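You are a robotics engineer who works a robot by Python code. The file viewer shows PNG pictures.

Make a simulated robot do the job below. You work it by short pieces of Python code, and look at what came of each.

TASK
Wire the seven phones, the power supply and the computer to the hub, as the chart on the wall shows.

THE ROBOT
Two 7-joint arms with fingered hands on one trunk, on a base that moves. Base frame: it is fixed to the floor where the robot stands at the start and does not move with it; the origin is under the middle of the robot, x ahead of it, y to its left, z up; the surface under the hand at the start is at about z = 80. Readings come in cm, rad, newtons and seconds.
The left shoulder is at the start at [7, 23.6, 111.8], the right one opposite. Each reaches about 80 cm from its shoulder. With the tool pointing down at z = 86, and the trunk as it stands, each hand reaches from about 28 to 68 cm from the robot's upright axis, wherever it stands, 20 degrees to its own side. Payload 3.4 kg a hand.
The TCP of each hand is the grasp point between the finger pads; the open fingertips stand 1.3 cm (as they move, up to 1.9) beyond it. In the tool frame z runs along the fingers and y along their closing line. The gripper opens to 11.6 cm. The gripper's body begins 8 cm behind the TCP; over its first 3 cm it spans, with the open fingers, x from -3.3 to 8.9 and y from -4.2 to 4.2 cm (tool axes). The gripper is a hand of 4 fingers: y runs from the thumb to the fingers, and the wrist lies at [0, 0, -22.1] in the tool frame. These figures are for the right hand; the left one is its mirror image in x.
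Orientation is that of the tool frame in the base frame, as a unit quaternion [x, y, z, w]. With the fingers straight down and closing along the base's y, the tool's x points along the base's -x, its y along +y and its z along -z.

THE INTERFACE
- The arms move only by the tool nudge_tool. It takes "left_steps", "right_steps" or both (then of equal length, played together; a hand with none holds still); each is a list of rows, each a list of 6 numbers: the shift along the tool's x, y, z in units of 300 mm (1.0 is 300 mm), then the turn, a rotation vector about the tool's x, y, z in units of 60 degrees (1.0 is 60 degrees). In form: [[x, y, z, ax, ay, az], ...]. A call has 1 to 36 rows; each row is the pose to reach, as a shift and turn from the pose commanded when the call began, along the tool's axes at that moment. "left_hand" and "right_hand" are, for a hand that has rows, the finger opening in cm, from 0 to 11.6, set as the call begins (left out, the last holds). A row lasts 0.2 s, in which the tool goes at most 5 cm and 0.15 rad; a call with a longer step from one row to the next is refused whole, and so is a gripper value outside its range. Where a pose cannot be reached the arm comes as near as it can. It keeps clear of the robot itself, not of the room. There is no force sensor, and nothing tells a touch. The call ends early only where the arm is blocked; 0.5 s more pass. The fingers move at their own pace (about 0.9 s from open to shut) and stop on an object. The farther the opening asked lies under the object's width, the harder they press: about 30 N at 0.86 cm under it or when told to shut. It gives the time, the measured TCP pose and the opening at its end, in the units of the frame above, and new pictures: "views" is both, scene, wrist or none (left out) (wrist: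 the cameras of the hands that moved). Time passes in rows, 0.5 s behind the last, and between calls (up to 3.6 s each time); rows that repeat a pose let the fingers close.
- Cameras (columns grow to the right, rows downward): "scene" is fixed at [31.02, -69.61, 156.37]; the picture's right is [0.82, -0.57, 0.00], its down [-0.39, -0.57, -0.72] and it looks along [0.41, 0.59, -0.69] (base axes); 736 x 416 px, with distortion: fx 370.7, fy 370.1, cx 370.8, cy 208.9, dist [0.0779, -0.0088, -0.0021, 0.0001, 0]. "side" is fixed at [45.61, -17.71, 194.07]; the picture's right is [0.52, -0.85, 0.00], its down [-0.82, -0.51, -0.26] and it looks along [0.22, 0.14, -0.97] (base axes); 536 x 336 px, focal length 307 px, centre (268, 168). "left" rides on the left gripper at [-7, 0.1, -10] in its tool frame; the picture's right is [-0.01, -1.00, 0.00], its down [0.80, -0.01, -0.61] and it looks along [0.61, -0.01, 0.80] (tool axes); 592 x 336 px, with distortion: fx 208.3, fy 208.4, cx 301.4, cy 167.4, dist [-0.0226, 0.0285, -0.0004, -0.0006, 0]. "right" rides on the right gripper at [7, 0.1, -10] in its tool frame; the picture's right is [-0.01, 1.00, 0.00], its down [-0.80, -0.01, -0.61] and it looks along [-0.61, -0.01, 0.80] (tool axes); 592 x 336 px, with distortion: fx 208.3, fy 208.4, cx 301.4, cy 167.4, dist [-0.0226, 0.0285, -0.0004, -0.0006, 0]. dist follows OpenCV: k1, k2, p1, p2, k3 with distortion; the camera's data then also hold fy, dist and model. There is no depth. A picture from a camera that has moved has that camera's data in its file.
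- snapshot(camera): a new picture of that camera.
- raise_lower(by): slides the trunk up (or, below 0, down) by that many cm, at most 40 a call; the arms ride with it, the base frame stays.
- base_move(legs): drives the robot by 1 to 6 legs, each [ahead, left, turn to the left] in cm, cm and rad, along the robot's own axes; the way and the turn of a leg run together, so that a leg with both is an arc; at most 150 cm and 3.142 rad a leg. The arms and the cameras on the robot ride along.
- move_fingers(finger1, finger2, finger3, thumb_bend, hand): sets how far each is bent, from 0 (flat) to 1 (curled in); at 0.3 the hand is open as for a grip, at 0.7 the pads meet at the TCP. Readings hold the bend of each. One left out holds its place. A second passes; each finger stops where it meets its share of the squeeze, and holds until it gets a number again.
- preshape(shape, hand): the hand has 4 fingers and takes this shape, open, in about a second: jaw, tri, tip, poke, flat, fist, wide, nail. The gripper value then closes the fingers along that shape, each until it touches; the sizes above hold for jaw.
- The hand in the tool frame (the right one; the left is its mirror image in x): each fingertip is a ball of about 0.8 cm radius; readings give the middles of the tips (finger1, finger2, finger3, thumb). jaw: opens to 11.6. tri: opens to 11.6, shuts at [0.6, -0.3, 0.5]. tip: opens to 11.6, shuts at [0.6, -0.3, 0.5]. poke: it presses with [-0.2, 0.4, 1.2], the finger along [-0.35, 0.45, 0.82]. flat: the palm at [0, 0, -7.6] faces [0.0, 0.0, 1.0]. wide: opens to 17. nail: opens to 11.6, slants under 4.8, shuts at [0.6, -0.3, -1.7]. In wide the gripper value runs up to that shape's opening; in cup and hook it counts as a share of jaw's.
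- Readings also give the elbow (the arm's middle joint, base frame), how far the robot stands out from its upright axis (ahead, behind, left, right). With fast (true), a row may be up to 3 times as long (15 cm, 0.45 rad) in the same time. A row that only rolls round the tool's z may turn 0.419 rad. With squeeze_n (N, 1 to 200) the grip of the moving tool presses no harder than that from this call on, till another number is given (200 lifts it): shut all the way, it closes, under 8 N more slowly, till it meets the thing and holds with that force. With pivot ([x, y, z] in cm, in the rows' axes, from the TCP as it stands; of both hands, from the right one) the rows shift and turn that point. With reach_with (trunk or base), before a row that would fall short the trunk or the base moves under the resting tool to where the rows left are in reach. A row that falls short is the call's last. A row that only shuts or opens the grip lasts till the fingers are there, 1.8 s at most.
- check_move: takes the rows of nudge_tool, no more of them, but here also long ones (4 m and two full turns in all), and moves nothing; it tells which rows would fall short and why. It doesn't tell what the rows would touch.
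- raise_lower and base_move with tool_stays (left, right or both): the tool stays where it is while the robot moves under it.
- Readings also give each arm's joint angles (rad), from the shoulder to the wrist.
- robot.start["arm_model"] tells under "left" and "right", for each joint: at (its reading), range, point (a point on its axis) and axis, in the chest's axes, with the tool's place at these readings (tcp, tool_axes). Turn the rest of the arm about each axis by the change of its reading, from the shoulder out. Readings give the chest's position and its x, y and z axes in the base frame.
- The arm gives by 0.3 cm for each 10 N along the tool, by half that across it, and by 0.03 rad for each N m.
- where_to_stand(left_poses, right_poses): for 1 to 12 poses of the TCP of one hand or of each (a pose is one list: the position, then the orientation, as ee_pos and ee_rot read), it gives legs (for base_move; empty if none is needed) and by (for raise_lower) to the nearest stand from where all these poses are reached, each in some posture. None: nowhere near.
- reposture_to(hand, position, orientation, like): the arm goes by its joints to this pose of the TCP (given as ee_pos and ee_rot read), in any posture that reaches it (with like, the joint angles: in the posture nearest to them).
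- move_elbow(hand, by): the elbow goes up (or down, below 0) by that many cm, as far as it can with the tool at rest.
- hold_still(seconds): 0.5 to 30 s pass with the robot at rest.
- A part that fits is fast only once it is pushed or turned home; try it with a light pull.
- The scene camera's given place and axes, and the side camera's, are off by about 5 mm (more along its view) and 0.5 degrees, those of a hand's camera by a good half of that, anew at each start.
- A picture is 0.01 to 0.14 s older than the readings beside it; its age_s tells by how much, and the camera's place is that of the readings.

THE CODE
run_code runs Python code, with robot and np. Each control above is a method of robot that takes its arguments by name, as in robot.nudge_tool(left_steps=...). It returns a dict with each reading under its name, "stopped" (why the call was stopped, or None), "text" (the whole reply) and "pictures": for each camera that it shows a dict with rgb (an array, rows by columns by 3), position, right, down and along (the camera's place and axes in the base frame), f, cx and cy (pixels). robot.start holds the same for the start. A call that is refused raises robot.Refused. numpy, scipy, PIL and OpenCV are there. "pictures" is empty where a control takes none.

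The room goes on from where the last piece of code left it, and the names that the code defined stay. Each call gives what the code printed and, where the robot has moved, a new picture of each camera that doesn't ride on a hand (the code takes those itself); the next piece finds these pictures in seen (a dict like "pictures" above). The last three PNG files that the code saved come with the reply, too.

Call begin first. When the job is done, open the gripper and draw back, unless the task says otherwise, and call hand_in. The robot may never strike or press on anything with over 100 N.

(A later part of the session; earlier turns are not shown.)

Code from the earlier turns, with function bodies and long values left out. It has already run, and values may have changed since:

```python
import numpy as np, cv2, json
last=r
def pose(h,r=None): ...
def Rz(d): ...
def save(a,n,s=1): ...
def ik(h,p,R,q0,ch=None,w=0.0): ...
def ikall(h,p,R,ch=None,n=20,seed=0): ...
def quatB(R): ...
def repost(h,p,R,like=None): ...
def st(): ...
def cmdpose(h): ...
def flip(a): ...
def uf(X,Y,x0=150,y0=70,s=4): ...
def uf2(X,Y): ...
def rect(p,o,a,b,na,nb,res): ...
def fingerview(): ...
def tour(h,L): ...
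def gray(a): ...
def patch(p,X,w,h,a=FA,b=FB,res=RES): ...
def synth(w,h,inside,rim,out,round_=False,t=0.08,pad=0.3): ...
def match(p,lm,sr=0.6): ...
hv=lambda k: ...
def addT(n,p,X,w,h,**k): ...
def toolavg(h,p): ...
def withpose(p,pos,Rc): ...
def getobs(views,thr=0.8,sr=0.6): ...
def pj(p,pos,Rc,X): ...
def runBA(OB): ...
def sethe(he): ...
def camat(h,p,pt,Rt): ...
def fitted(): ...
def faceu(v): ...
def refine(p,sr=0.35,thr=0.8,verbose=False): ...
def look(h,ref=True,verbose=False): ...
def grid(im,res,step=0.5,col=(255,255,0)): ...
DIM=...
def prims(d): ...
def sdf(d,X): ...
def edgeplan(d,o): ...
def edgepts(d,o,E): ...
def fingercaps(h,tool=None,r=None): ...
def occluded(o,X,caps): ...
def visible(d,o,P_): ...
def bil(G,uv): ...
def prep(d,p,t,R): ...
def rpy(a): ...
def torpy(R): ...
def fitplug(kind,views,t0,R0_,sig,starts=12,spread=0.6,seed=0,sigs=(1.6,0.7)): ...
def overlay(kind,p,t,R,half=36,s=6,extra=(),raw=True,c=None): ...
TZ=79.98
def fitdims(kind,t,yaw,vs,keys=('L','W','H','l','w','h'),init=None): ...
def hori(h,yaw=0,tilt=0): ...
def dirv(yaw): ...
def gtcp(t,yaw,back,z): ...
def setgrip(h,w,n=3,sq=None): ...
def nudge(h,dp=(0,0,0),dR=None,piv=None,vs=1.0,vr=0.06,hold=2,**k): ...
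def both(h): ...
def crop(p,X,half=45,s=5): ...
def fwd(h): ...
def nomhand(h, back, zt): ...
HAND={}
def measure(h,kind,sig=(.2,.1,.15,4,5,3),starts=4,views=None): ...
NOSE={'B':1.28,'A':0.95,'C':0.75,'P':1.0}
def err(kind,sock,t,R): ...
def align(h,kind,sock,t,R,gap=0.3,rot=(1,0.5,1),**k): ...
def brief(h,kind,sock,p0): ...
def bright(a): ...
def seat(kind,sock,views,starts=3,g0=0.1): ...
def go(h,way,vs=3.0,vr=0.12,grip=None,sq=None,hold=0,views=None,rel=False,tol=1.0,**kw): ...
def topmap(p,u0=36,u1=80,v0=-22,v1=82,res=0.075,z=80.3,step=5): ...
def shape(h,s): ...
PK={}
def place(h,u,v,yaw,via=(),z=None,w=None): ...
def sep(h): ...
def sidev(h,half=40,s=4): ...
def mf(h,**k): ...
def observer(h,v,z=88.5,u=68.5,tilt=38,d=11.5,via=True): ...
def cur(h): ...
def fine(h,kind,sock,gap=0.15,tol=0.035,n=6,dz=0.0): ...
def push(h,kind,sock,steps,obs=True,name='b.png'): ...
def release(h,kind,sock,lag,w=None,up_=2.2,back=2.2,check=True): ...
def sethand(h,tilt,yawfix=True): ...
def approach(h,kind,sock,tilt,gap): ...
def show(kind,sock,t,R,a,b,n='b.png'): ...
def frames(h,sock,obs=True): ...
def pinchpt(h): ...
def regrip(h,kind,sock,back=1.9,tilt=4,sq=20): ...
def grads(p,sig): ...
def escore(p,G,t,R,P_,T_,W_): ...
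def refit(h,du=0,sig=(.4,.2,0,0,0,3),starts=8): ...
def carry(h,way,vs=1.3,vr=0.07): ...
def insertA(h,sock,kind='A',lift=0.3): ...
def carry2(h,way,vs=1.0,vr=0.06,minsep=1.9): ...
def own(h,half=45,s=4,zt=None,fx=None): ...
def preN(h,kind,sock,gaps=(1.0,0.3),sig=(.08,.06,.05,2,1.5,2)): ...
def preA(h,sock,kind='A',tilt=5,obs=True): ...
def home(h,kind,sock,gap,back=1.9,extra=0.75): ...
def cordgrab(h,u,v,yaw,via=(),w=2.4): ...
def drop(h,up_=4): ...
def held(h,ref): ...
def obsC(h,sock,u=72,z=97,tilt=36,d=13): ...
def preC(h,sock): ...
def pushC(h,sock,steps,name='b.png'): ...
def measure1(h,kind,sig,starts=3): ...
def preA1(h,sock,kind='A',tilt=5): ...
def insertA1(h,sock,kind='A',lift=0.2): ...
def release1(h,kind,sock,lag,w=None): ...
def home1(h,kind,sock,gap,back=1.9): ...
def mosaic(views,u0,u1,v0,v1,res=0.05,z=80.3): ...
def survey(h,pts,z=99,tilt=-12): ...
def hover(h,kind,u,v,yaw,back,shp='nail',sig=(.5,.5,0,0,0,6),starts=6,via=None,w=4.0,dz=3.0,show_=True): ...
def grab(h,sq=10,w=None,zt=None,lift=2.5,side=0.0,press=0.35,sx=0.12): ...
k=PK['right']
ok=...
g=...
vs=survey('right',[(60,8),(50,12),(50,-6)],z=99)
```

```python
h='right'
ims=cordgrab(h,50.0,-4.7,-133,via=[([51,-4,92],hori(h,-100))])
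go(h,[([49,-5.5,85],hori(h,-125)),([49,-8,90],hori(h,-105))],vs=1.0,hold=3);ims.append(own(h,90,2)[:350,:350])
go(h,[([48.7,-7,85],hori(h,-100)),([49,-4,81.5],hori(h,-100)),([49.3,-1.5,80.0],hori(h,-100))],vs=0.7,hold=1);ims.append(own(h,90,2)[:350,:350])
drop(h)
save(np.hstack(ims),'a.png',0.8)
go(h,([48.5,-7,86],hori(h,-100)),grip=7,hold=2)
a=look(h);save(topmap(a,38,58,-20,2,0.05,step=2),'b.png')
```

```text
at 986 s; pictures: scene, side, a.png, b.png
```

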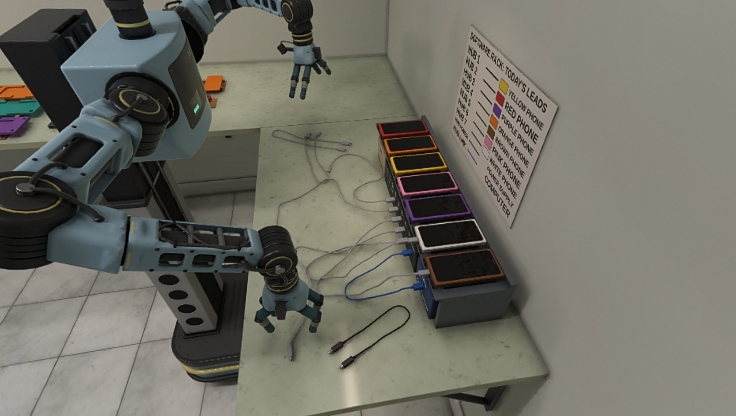

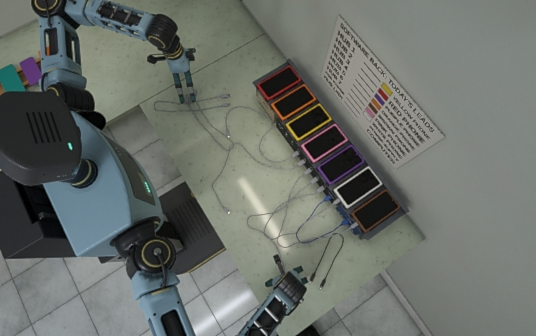

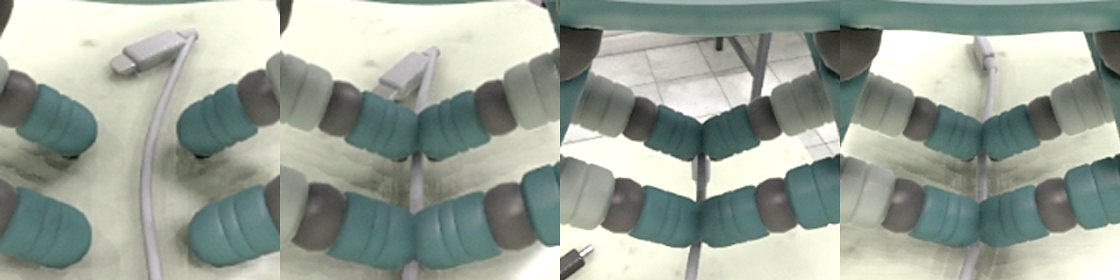

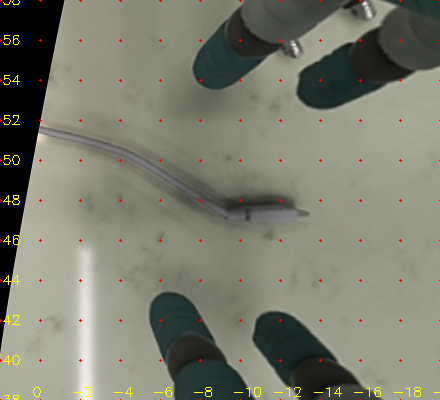

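```python
import inspect
names=['go','nudge','hori','chk','shape','setgrip','sep','st','look','own','topmap','survey','mosaic','fitplug','fitdims','overlay','refit','save','hover','grab','carry2','preA1','insertA1','release1','home1','obsC','preC','pushC','release','cordgrab','drop']
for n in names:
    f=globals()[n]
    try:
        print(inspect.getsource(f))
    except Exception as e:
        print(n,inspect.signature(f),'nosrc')
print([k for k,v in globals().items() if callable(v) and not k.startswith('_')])
print(DIM,NOSE)
st()
```

```text
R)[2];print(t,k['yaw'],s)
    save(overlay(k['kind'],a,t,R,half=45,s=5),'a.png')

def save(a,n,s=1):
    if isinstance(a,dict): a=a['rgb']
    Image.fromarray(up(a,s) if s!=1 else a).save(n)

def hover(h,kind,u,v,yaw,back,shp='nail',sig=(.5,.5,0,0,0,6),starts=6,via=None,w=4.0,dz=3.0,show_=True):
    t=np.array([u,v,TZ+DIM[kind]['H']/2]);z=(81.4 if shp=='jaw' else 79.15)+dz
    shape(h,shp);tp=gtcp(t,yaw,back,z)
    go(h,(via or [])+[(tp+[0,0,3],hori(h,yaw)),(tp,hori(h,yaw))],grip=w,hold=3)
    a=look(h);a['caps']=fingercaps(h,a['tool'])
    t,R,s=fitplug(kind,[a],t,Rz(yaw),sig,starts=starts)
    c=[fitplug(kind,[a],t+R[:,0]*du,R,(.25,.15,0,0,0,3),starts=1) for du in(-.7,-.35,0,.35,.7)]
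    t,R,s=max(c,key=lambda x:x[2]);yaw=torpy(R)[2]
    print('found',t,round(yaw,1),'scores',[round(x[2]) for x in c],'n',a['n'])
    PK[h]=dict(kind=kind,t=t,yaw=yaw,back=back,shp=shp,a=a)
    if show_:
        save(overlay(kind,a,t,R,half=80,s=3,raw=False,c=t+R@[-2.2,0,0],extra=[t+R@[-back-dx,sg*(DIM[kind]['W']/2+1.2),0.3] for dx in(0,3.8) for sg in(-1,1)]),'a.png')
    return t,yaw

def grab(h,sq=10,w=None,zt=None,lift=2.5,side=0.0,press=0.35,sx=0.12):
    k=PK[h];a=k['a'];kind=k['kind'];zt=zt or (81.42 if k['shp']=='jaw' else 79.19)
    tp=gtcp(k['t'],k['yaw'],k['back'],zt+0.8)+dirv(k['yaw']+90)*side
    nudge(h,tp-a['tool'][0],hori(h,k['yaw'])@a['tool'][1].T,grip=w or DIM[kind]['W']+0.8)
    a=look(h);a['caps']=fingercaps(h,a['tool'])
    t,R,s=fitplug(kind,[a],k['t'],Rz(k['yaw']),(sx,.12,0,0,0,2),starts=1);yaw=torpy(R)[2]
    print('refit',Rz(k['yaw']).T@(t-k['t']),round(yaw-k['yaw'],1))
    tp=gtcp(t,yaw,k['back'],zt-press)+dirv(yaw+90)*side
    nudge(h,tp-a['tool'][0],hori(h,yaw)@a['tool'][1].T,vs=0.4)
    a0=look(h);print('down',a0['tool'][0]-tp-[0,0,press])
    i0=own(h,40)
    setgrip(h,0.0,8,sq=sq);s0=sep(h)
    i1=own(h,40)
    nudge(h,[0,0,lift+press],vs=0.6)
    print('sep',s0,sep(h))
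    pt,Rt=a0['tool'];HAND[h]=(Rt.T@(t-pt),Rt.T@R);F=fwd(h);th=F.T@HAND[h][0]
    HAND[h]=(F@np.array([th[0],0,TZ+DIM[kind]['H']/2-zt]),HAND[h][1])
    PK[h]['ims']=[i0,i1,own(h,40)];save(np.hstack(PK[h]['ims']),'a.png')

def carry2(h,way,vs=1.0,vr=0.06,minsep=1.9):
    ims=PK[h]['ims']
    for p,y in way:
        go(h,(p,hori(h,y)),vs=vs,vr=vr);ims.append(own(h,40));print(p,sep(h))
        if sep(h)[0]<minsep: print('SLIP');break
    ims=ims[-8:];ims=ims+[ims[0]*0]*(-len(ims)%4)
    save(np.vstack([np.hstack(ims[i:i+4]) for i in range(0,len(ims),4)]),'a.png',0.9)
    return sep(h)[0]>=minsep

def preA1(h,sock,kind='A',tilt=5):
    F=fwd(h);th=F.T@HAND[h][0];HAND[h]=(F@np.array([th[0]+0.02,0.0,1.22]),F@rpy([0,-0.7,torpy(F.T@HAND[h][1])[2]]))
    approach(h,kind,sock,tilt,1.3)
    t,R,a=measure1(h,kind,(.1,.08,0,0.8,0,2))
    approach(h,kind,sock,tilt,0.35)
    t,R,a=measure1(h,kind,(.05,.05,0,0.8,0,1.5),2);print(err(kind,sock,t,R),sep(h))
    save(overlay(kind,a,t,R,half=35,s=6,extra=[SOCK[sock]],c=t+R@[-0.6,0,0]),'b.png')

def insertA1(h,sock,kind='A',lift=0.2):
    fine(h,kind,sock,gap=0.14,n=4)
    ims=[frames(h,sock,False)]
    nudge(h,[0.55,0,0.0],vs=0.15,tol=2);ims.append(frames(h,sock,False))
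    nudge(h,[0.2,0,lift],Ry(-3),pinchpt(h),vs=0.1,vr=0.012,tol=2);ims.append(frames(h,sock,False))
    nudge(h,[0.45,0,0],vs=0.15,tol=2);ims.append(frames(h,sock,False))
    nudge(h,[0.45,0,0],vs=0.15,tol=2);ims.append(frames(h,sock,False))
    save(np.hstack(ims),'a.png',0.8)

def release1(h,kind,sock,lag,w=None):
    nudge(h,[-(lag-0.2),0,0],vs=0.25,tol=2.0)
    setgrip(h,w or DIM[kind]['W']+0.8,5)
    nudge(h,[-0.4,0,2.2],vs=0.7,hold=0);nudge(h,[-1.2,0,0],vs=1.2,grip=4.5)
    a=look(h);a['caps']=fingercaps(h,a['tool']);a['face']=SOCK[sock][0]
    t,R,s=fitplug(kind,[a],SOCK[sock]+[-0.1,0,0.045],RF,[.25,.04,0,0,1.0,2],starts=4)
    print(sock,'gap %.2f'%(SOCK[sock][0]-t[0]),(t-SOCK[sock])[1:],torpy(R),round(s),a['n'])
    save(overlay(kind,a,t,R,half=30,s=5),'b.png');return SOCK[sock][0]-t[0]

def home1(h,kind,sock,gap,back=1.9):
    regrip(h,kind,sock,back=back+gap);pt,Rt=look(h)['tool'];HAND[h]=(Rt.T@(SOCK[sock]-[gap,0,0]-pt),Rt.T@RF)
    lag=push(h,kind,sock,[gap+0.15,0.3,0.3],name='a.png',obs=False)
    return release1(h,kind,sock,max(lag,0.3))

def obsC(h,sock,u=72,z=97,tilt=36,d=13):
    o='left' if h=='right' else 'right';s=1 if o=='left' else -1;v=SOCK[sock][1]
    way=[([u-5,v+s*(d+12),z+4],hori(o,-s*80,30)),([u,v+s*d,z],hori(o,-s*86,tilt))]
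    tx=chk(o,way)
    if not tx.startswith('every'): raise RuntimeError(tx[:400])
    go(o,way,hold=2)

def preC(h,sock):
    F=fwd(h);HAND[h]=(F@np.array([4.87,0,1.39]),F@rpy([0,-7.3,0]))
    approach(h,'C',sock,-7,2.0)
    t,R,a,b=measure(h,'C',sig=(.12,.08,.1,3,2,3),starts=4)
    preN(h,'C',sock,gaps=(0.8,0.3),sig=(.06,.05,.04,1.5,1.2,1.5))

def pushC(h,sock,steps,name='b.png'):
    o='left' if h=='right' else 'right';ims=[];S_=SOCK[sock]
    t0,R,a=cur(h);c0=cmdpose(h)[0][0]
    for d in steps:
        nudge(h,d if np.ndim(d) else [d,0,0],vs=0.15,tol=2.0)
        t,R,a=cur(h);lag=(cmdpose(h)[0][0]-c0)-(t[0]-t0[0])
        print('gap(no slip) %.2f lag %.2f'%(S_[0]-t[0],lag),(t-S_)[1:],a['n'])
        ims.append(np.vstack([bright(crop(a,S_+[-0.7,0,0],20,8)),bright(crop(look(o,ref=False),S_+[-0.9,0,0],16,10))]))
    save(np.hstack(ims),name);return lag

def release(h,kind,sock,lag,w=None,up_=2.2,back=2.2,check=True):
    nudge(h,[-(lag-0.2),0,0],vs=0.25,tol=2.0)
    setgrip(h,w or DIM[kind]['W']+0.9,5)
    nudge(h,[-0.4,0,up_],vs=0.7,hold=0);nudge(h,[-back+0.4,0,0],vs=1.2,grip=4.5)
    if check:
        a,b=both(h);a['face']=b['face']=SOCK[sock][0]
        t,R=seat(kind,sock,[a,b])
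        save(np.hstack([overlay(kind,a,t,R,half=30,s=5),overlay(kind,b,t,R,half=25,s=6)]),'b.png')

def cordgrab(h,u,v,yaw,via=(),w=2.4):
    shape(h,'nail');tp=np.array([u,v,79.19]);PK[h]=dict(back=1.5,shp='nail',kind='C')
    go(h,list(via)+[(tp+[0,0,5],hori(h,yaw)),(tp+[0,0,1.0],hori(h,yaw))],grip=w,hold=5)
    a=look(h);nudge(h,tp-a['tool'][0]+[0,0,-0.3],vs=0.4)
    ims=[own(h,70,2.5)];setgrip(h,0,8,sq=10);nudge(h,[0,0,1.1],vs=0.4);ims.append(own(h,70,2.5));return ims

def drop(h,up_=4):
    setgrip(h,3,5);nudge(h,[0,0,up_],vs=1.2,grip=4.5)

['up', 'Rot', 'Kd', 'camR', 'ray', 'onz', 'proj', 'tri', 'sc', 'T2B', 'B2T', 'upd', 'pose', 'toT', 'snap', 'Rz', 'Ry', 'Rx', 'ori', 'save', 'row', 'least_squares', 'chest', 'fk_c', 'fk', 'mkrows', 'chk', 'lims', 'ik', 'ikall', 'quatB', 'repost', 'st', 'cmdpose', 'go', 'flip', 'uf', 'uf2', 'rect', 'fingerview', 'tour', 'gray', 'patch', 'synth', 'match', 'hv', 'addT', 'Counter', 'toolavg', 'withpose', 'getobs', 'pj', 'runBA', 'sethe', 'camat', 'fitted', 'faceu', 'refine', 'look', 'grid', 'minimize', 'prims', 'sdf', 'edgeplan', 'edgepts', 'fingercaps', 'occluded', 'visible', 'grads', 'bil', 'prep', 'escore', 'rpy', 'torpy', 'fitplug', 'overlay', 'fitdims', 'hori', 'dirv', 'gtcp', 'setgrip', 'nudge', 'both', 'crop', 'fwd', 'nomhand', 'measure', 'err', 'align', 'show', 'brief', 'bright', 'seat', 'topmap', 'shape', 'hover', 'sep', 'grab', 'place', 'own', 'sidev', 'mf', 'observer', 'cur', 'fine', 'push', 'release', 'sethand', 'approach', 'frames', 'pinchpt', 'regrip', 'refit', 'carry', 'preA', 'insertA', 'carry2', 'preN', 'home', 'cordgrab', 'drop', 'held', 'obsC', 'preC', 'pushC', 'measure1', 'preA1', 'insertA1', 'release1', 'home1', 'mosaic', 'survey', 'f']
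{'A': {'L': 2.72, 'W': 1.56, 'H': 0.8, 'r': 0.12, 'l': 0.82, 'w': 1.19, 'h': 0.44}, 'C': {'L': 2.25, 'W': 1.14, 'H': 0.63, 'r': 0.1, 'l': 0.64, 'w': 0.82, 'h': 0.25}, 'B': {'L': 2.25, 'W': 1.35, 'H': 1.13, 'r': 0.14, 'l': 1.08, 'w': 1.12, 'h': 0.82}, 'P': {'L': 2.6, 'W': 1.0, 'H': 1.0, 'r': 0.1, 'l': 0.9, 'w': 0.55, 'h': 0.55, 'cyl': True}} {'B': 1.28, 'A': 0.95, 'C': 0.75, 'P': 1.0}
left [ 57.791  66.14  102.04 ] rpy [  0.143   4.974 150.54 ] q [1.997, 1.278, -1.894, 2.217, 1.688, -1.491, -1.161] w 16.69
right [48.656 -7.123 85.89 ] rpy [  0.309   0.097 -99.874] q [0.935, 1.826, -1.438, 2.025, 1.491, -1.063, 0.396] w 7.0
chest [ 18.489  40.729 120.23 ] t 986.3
at 986 s; pictures: none, as the robot has not moved
```

```python
a=look('right');save(a['rgb'],'a.png',2);save(topmap(a,40,62,-22,0,0.03,step=2),'b.png')
```

```text
at 986 s; pictures: a.png, b.png
```

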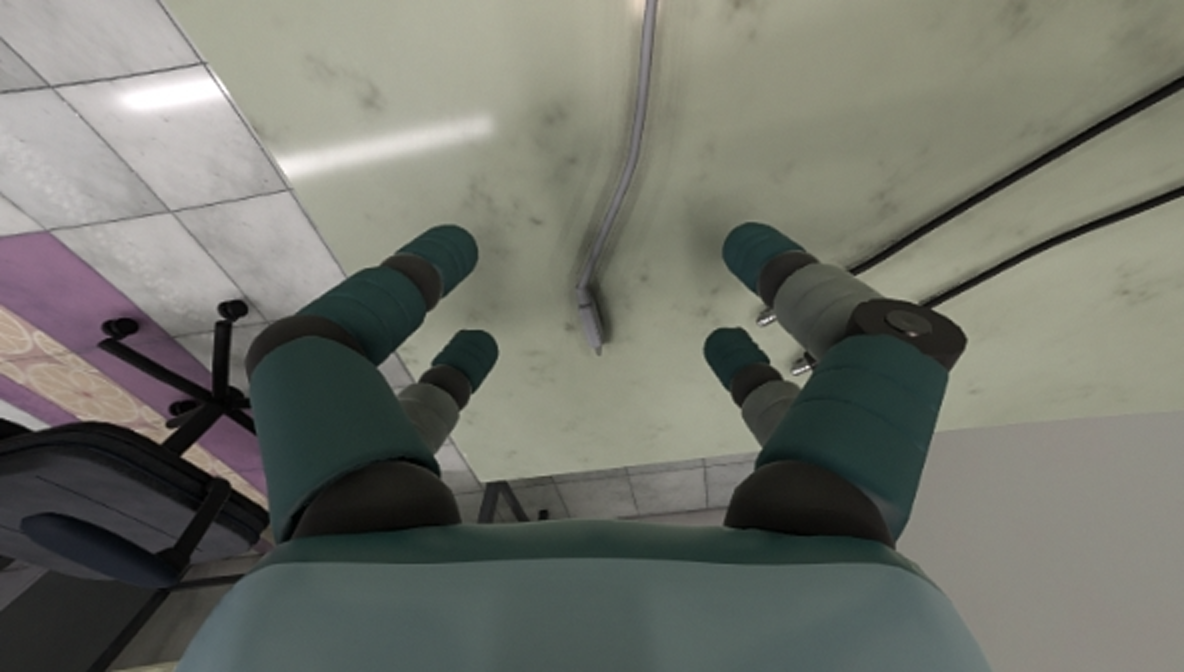

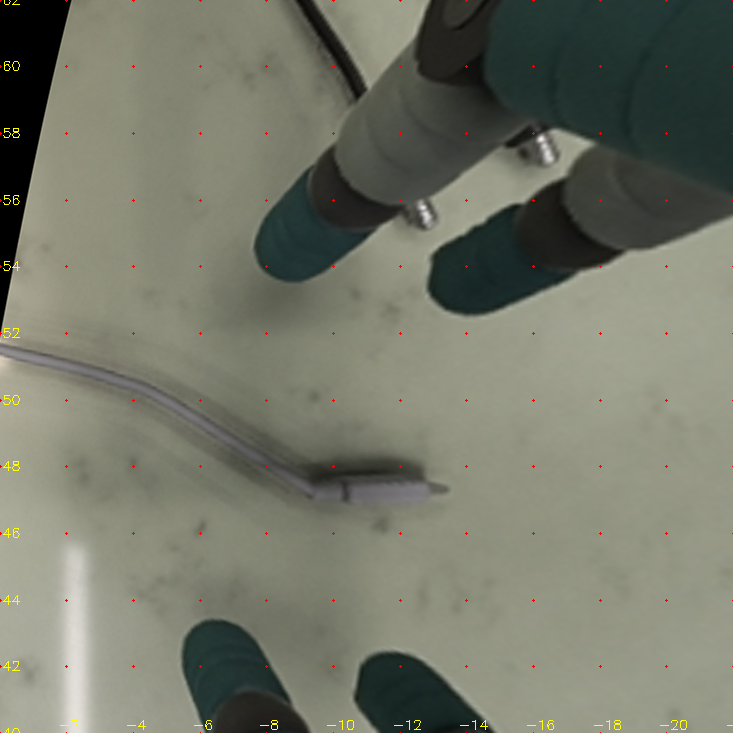

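```python
h='right'
go(h,[([46.6,-9.6,83],hori(h,-89))],grip=3.6,hold=4)
a=look(h);pt,Rt=a['tool'];f=np.array(last[h+'_fingertips']);print(f);print(pt+f@Rt.T)
PK[h]=dict(back=1.5,shp='nail',kind='C')
save(np.hstack([topmap(a,42,54,-17,-3,0.025,step=2,z=80.8)]),'a.png')
```

```text
[[ 1.91  2.55 -1.71]
 [-1.95  2.46 -1.51]
 [-1.95 -2.52 -1.73]
 [ 1.86 -2.59 -1.72]]
[[ 48.928  -7.61   84.663]
 [ 48.92  -11.471  84.453]
 [ 43.941 -11.577  84.674]
 [ 43.79   -7.769  84.674]]
at 988 s; pictures: scene, side, a.png
```

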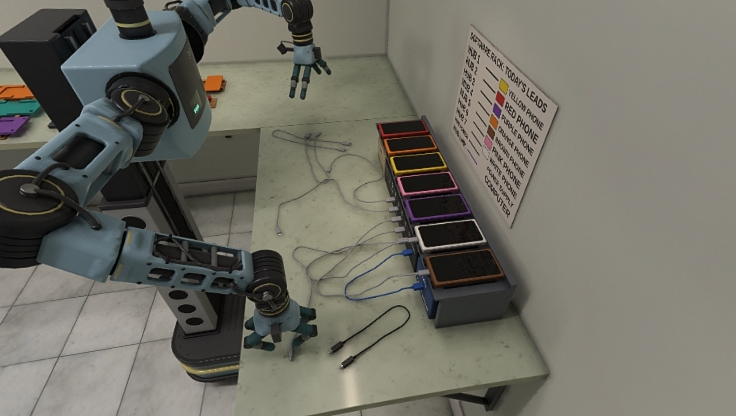

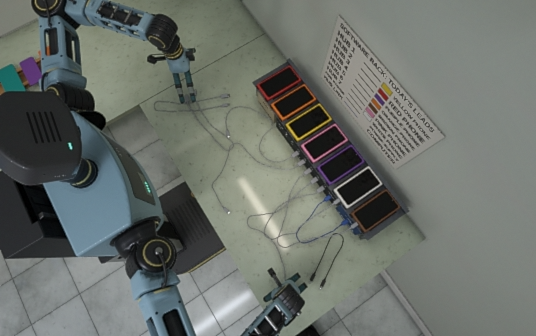

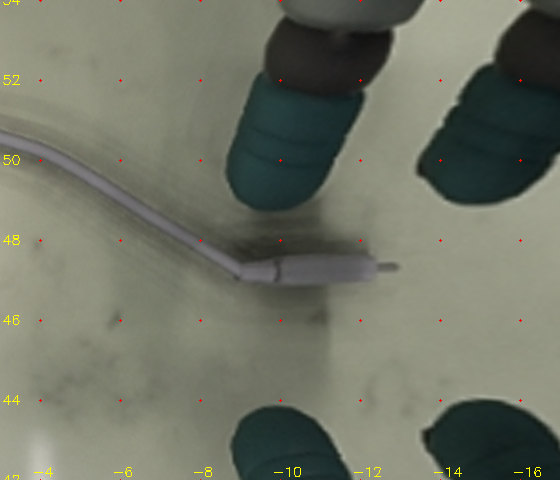

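```python
nudge(h,np.array([46.55,-9.35,79.62])-a['tool'][0],vs=0.8)
ims=[own(h,50,3)]
for d in([-0.8,0,0],[-0.45,0,0.1],[-0.4,0,0.1]):
    nudge(h,d,vs=0.3);ims.append(own(h,50,3))
nudge(h,[0.5,0,0],vs=0.5,hold=0);nudge(h,[0,0,3],vs=1.2)
a=look(h);save(np.hstack(ims),'b.png');save(topmap(a,42,54,-17,-3,0.025,step=2,z=80.5),'a.png')
```

```text
at 995 s; pictures: scene, side, b.png, a.png
```

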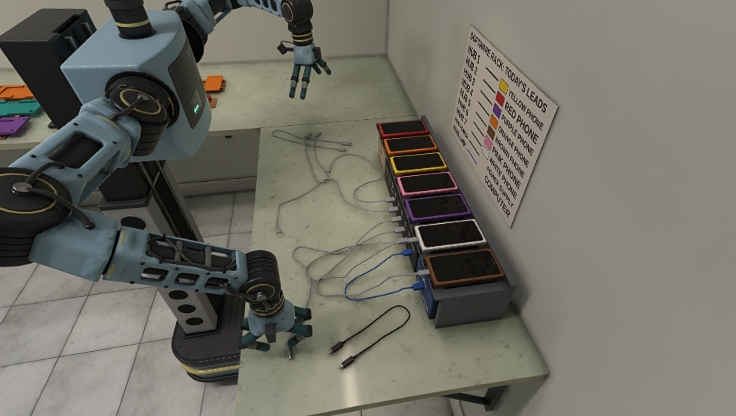

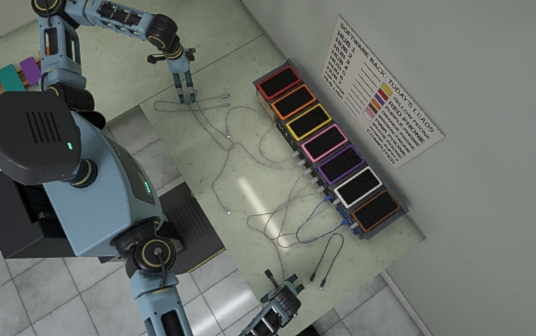

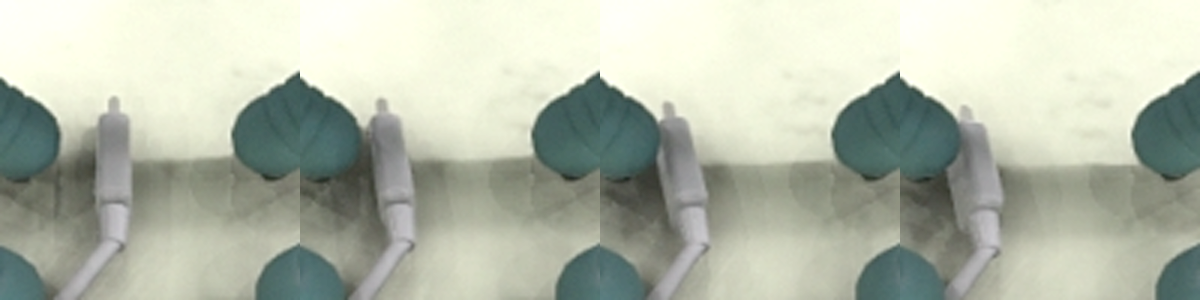

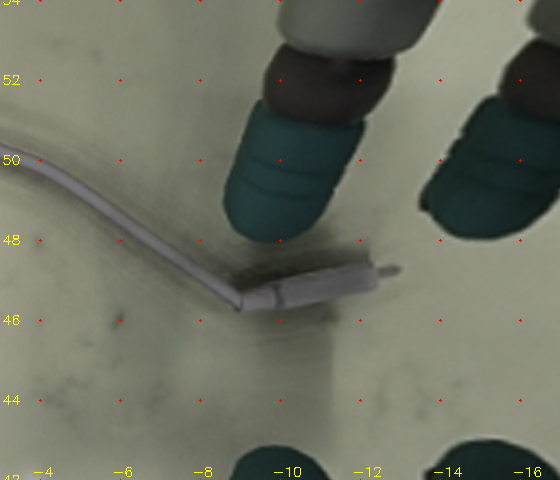

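```python
def tipto(h,i,X,R,**k):
    a=look(h);f=np.array(last[h+'_fingertips'])[i];p=np.array(X)-R@f
    nudge(h,p-a['tool'][0],R@a['tool'][1].T,**k)
R=hori(h,-80,-10)
tipto(h,1,[48.4,-11.0,83],R)
tipto(h,1,[48.4,-11.0,81.1],R,vs=0.6)
ims=[own(h,50,3)]
D=-dirv(10)
for d,dz in((0.8,0.05),(0.5,0.15),(0.5,0.0),(0.5,-0.1)):
    nudge(h,D*d+[0,0,dz],vs=0.3);ims.append(own(h,50,3))
save(np.hstack(ims),'b.png')
```

```text
at 1002 s; pictures: scene, side, b.png
```

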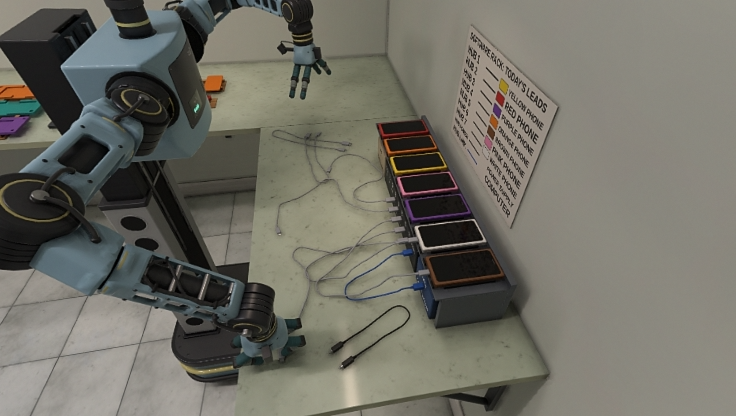

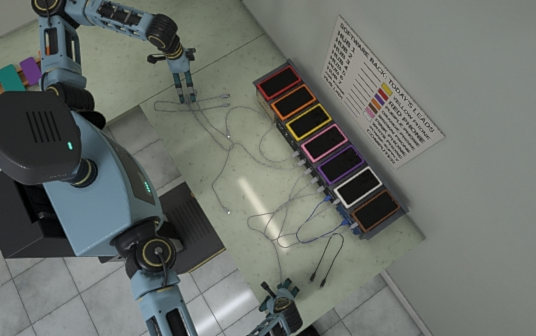

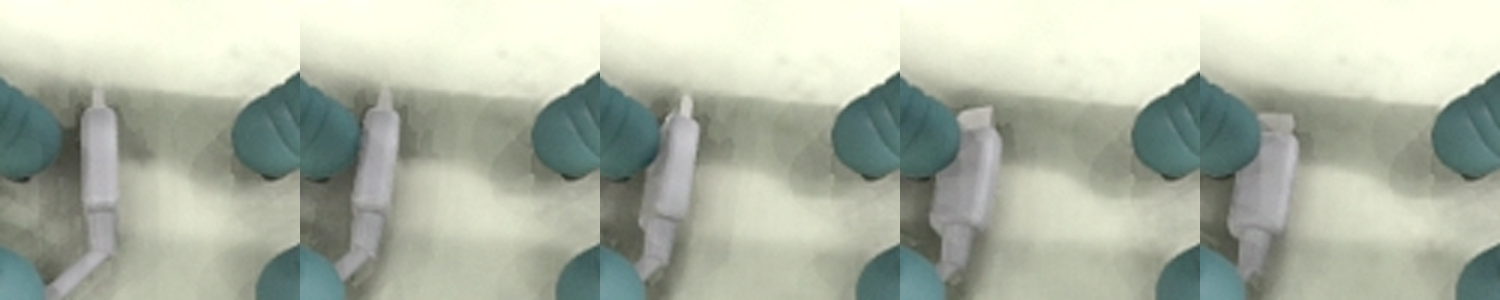

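```python
nudge(h,[0.3,0,0.8],vs=0.4,hold=0);nudge(h,[0,0,3],hori(h,-85)@pose(h)[1].T,vs=1.2)
a=look(h);save(topmap(a,41,53,-17,-3,0.025,step=2,z=80.5),'a.png')
```

```text
at 1005 s; pictures: scene, side, a.png
```

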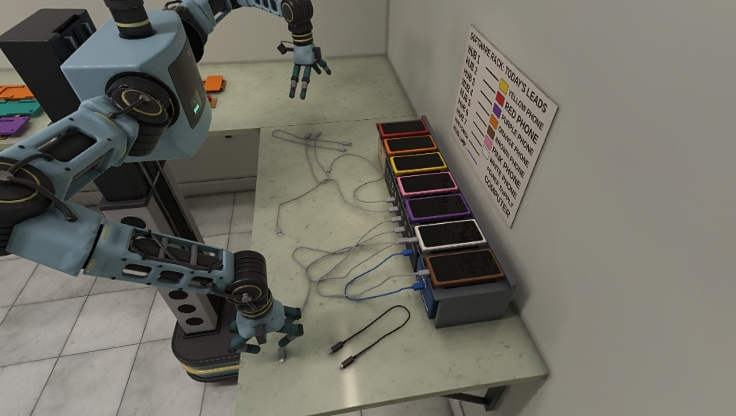

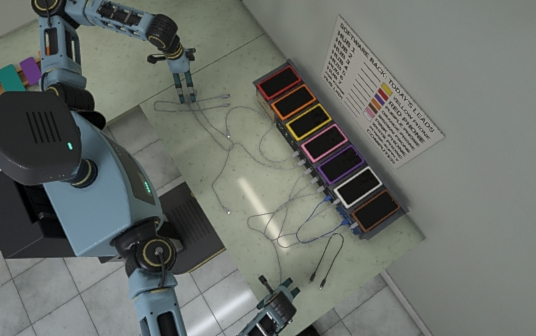

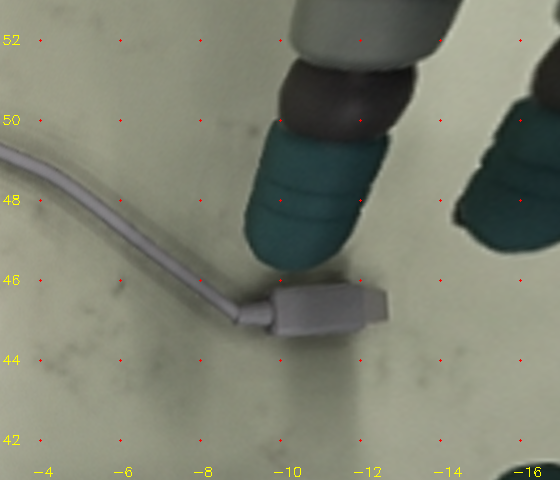

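```python
R=hori(h,-90,0)
tipto(h,0,[50.2,-4.6,83],R)
tipto(h,0,[50.2,-4.6,80.8],R,vs=0.6)
ims=[own(h,70,2.5)]
for d in (1.5,1.3,1.2):
    nudge(h,[-d,0,0],vs=0.4);ims.append(own(h,70,2.5))
save(np.hstack(ims),'b.png')
```

```text
at 1012 s; pictures: scene, side, b.png
```

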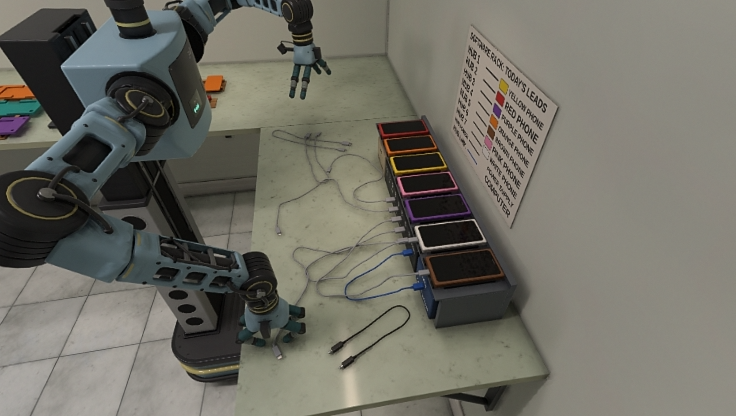

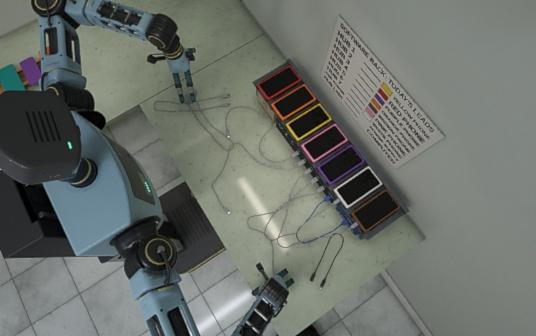

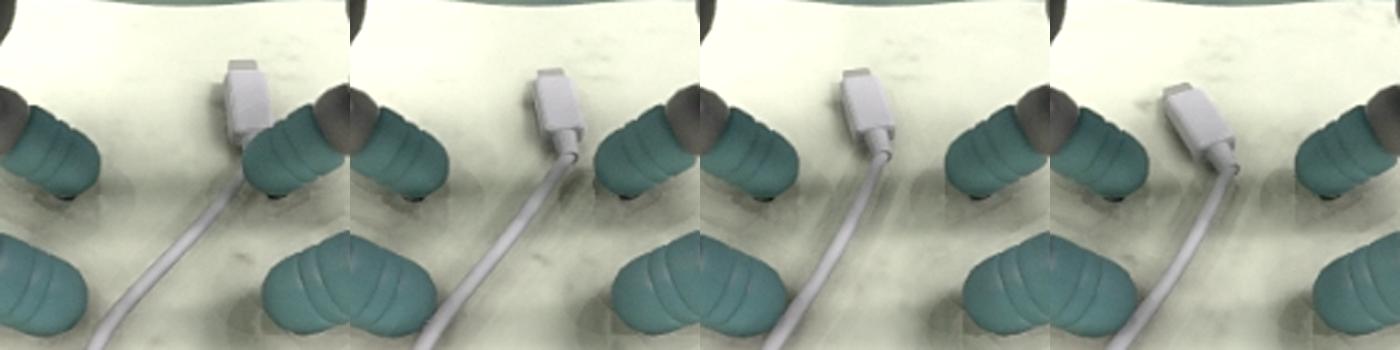

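```python
nudge(h,[0.3,0,3],vs=1.0)
a=look(h);save(topmap(a,39,53,-16,2,0.025,step=2,z=80.3),'a.png')
```

```text
at 1013 s; pictures: scene, side, a.png
```

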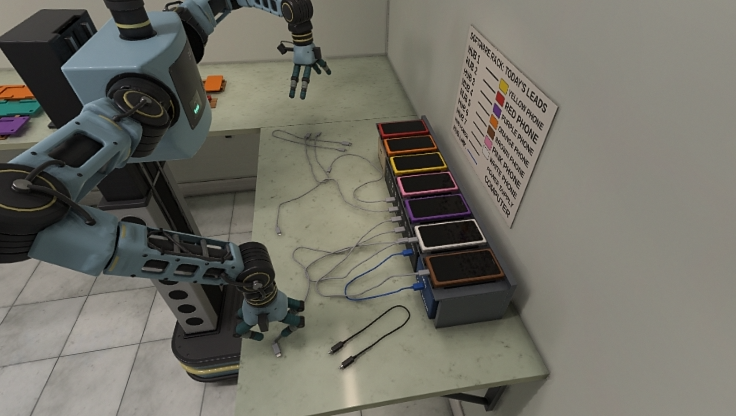

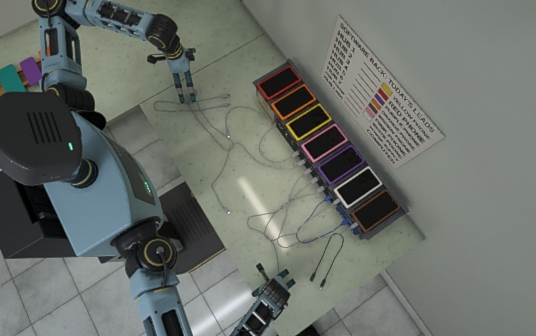

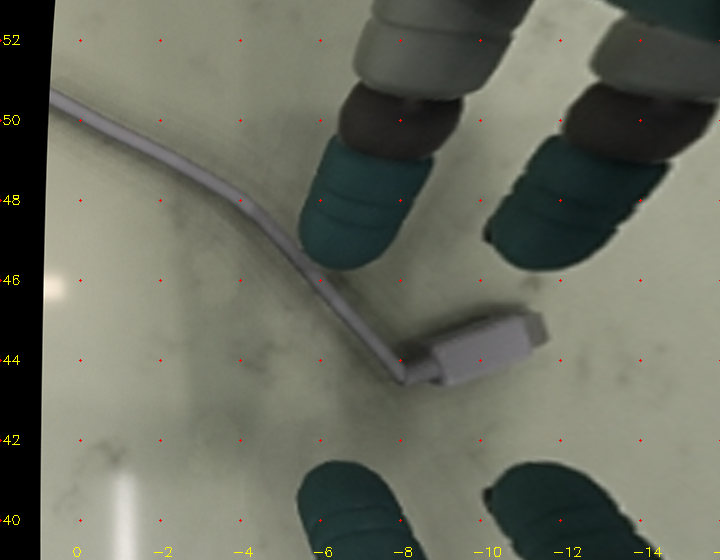

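```python
ims=cordgrab(h,48.9,-2.2,-119)
for p,y in(([50.0,0.5,80.0],-115),([50.0,3.0,80.0],-108)):
    go(h,(p,hori(h,y)),vs=0.6,vr=0.05,hold=2);ims.append(own(h,70,2.5))
save(np.hstack(ims),'b.png');a=look(h);save(topmap(a,39,56,-14,6,0.03,step=2,z=80.3),'a.png')
```

```text
at 1023 s; pictures: scene, side, b.png, a.png
```

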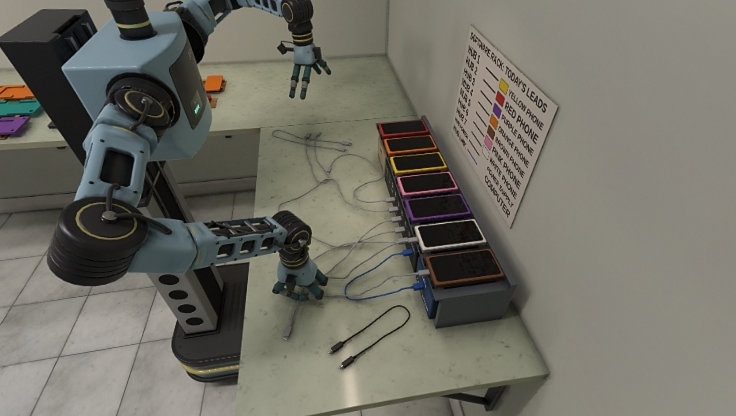

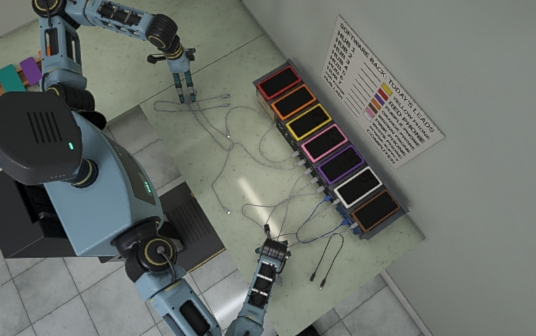

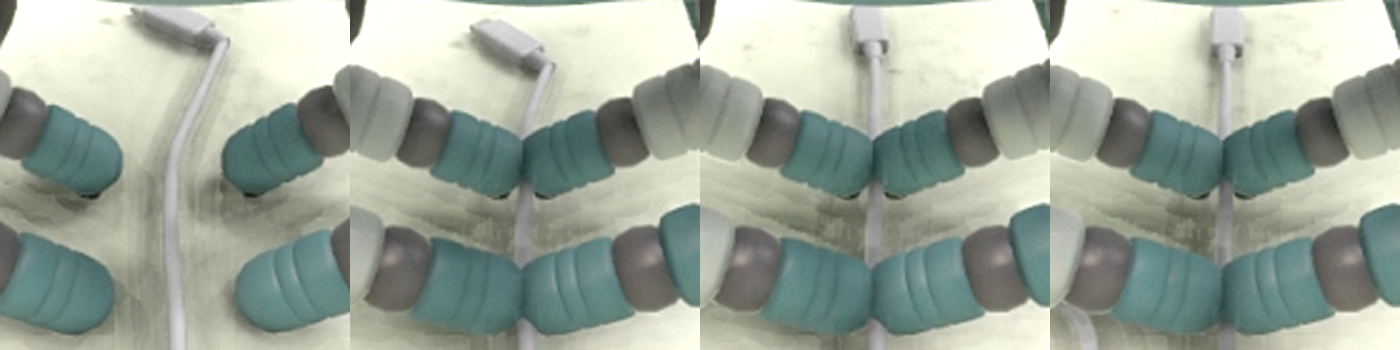

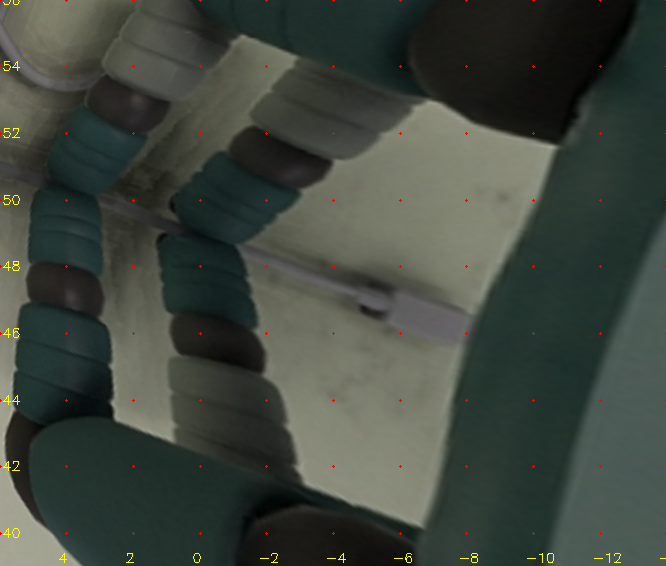

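```python
nudge(h,[0,0,-0.7],vs=0.4);setgrip(h,2.4,5);nudge(h,[0,0,3.5],vs=1.2)
hover(h,'C',46.2,-7.6,-108,2.9,w=3.6)
```

```text
found [46.264 -6.775 80.295] -109.5 scores [41, 50, 54, 50, 33] n 0
at 1029 s; pictures: scene, side, a.png
```

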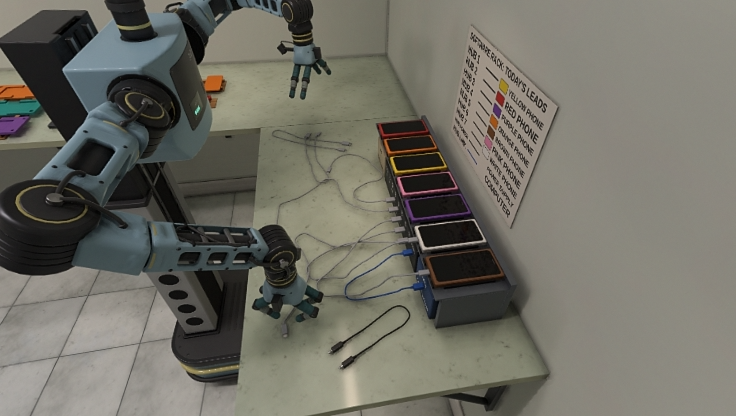

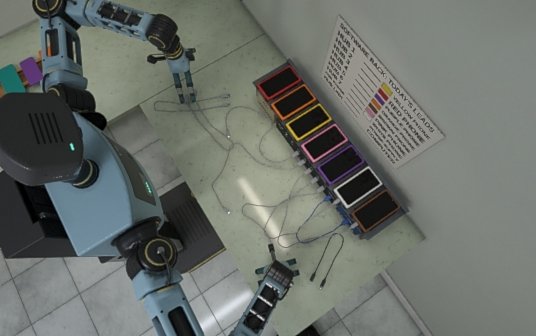

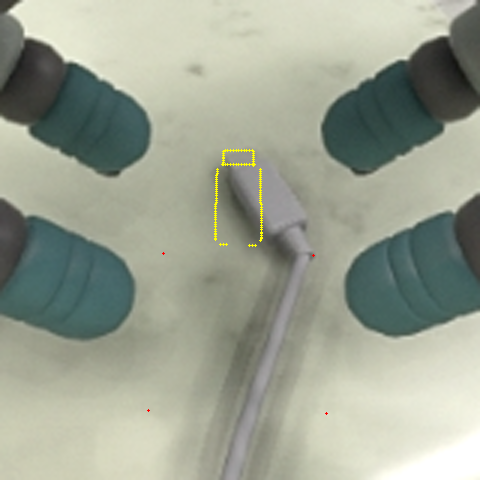

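```python
a=look(h);save(topmap(a,41,54,-11,4,0.02,step=1,z=80.3),'a.png')
```

```text
at 1029 s; pictures: a.png
```

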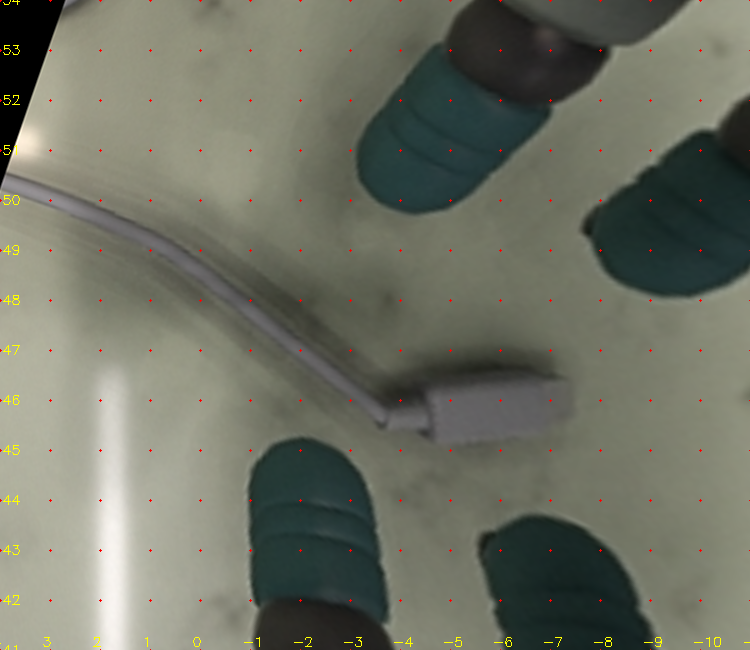

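```python
hover(h,'C',45.95,-6.85,-84,2.9,w=3.6)
```

```text
found [46.066 -6.72  80.295] -84.1 scores [102, 102, 127, 124, 92] n 0
at 1030 s; pictures: scene, side, a.png
```

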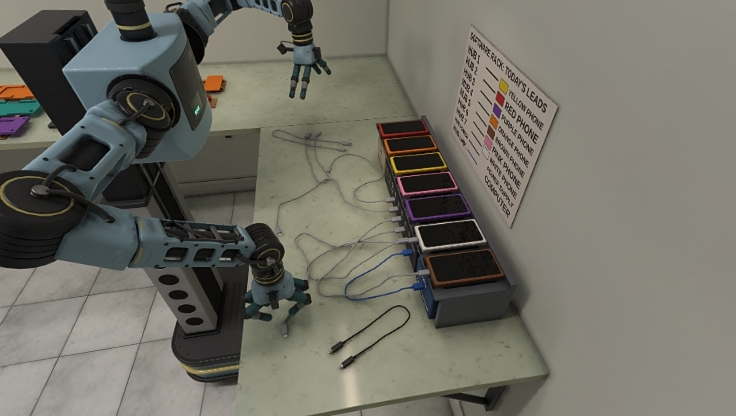

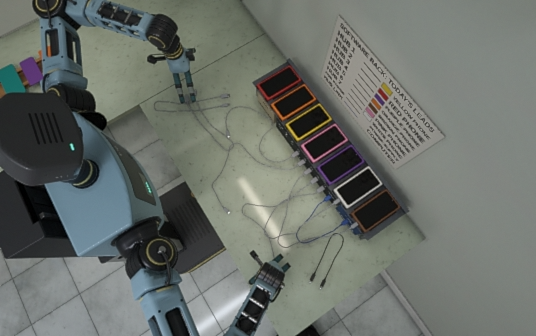

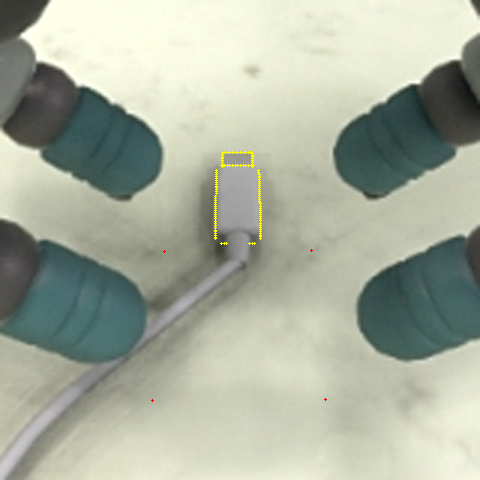

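```python
grab(h,sq=10,lift=2.5,w=2.3)
```

```text
refit [ 0.04  -0.028  0.   ] -0.5
down [ 0.029  0.065 -0.002]
sep (1.3, 1.14) (1.29, 1.0)
at 1038 s; pictures: scene, side, a.png
```

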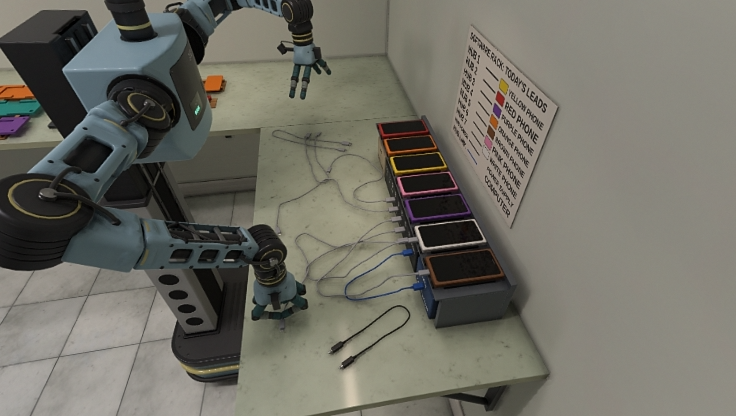

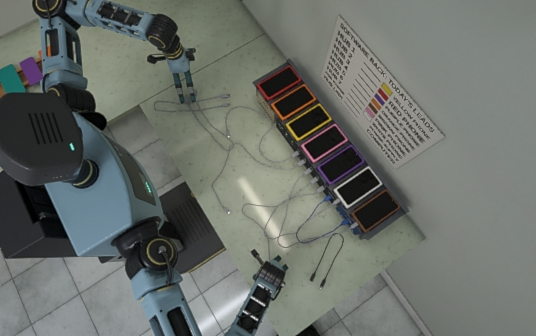

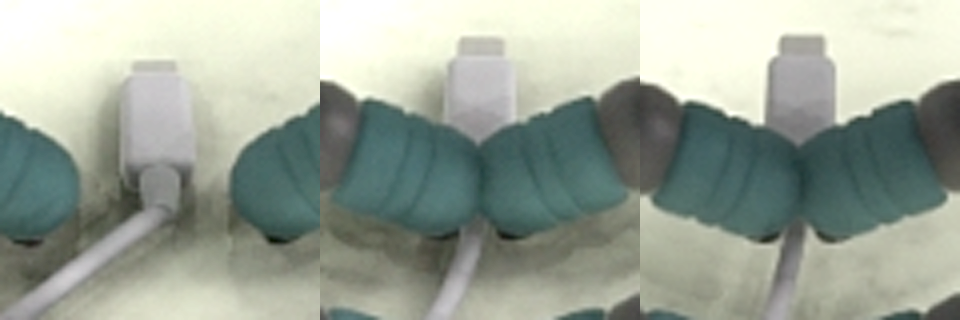

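```python
carry2(h,[([49,0,87],-65),([54,7,91],-40),([59,15,92],-15),([63,22,91.8],0),([66.5,23.74,91.5],0)],minsep=0)
```

```text
[49, 0, 87] (1.29, 1.0)
[54, 7, 91] (1.19, 1.0)
[59, 15, 92] (1.19, 1.0)
[63, 22, 91.8] (1.19, 1.0)
[66.5, 23.74, 91.5] (1.19, 1.0)
at 1054 s; pictures: scene, side, a.png
```

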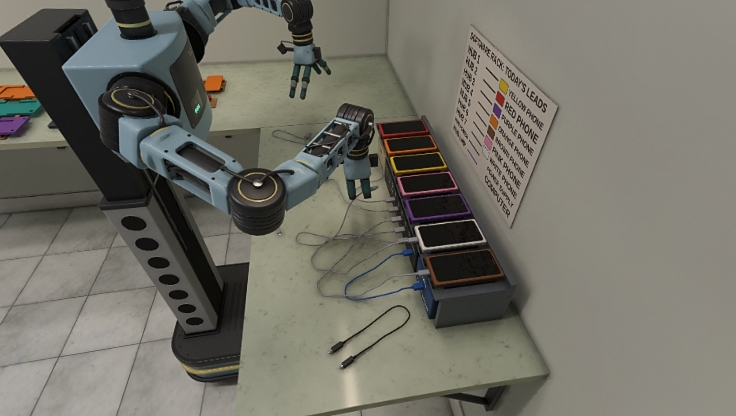

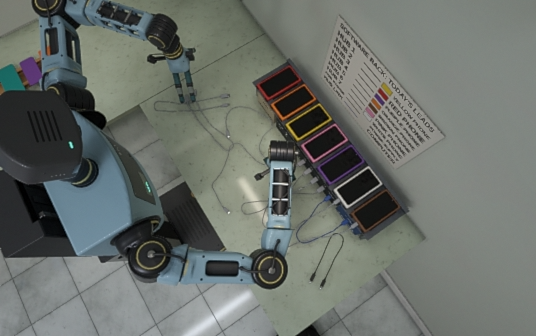

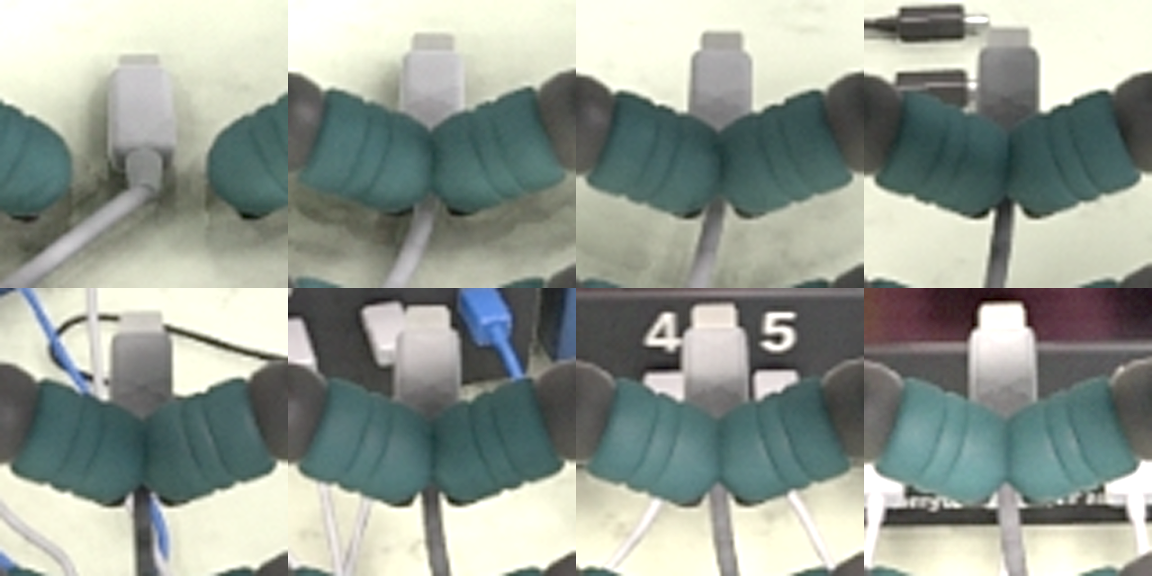

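```python
go('left',([58,60,103],hori('left',60,10)),vs=3,vr=0.14)
shape('left','jaw')
go('left',([62,54,103],hori('left',-40,20)),vs=3,vr=0.14,grip=11.6)
obsC(h,'pink')
a,b=both(h)
P=a['tool'][0]+a['tool'][1]@fwd(h)@np.array([3.5,0,1.4])
save(np.hstack([bright(crop(a,P,40,6)),bright(crop(b,P,40,6))]),'a.png')
```

```text
at 1069 s; pictures: scene, side, a.png
```

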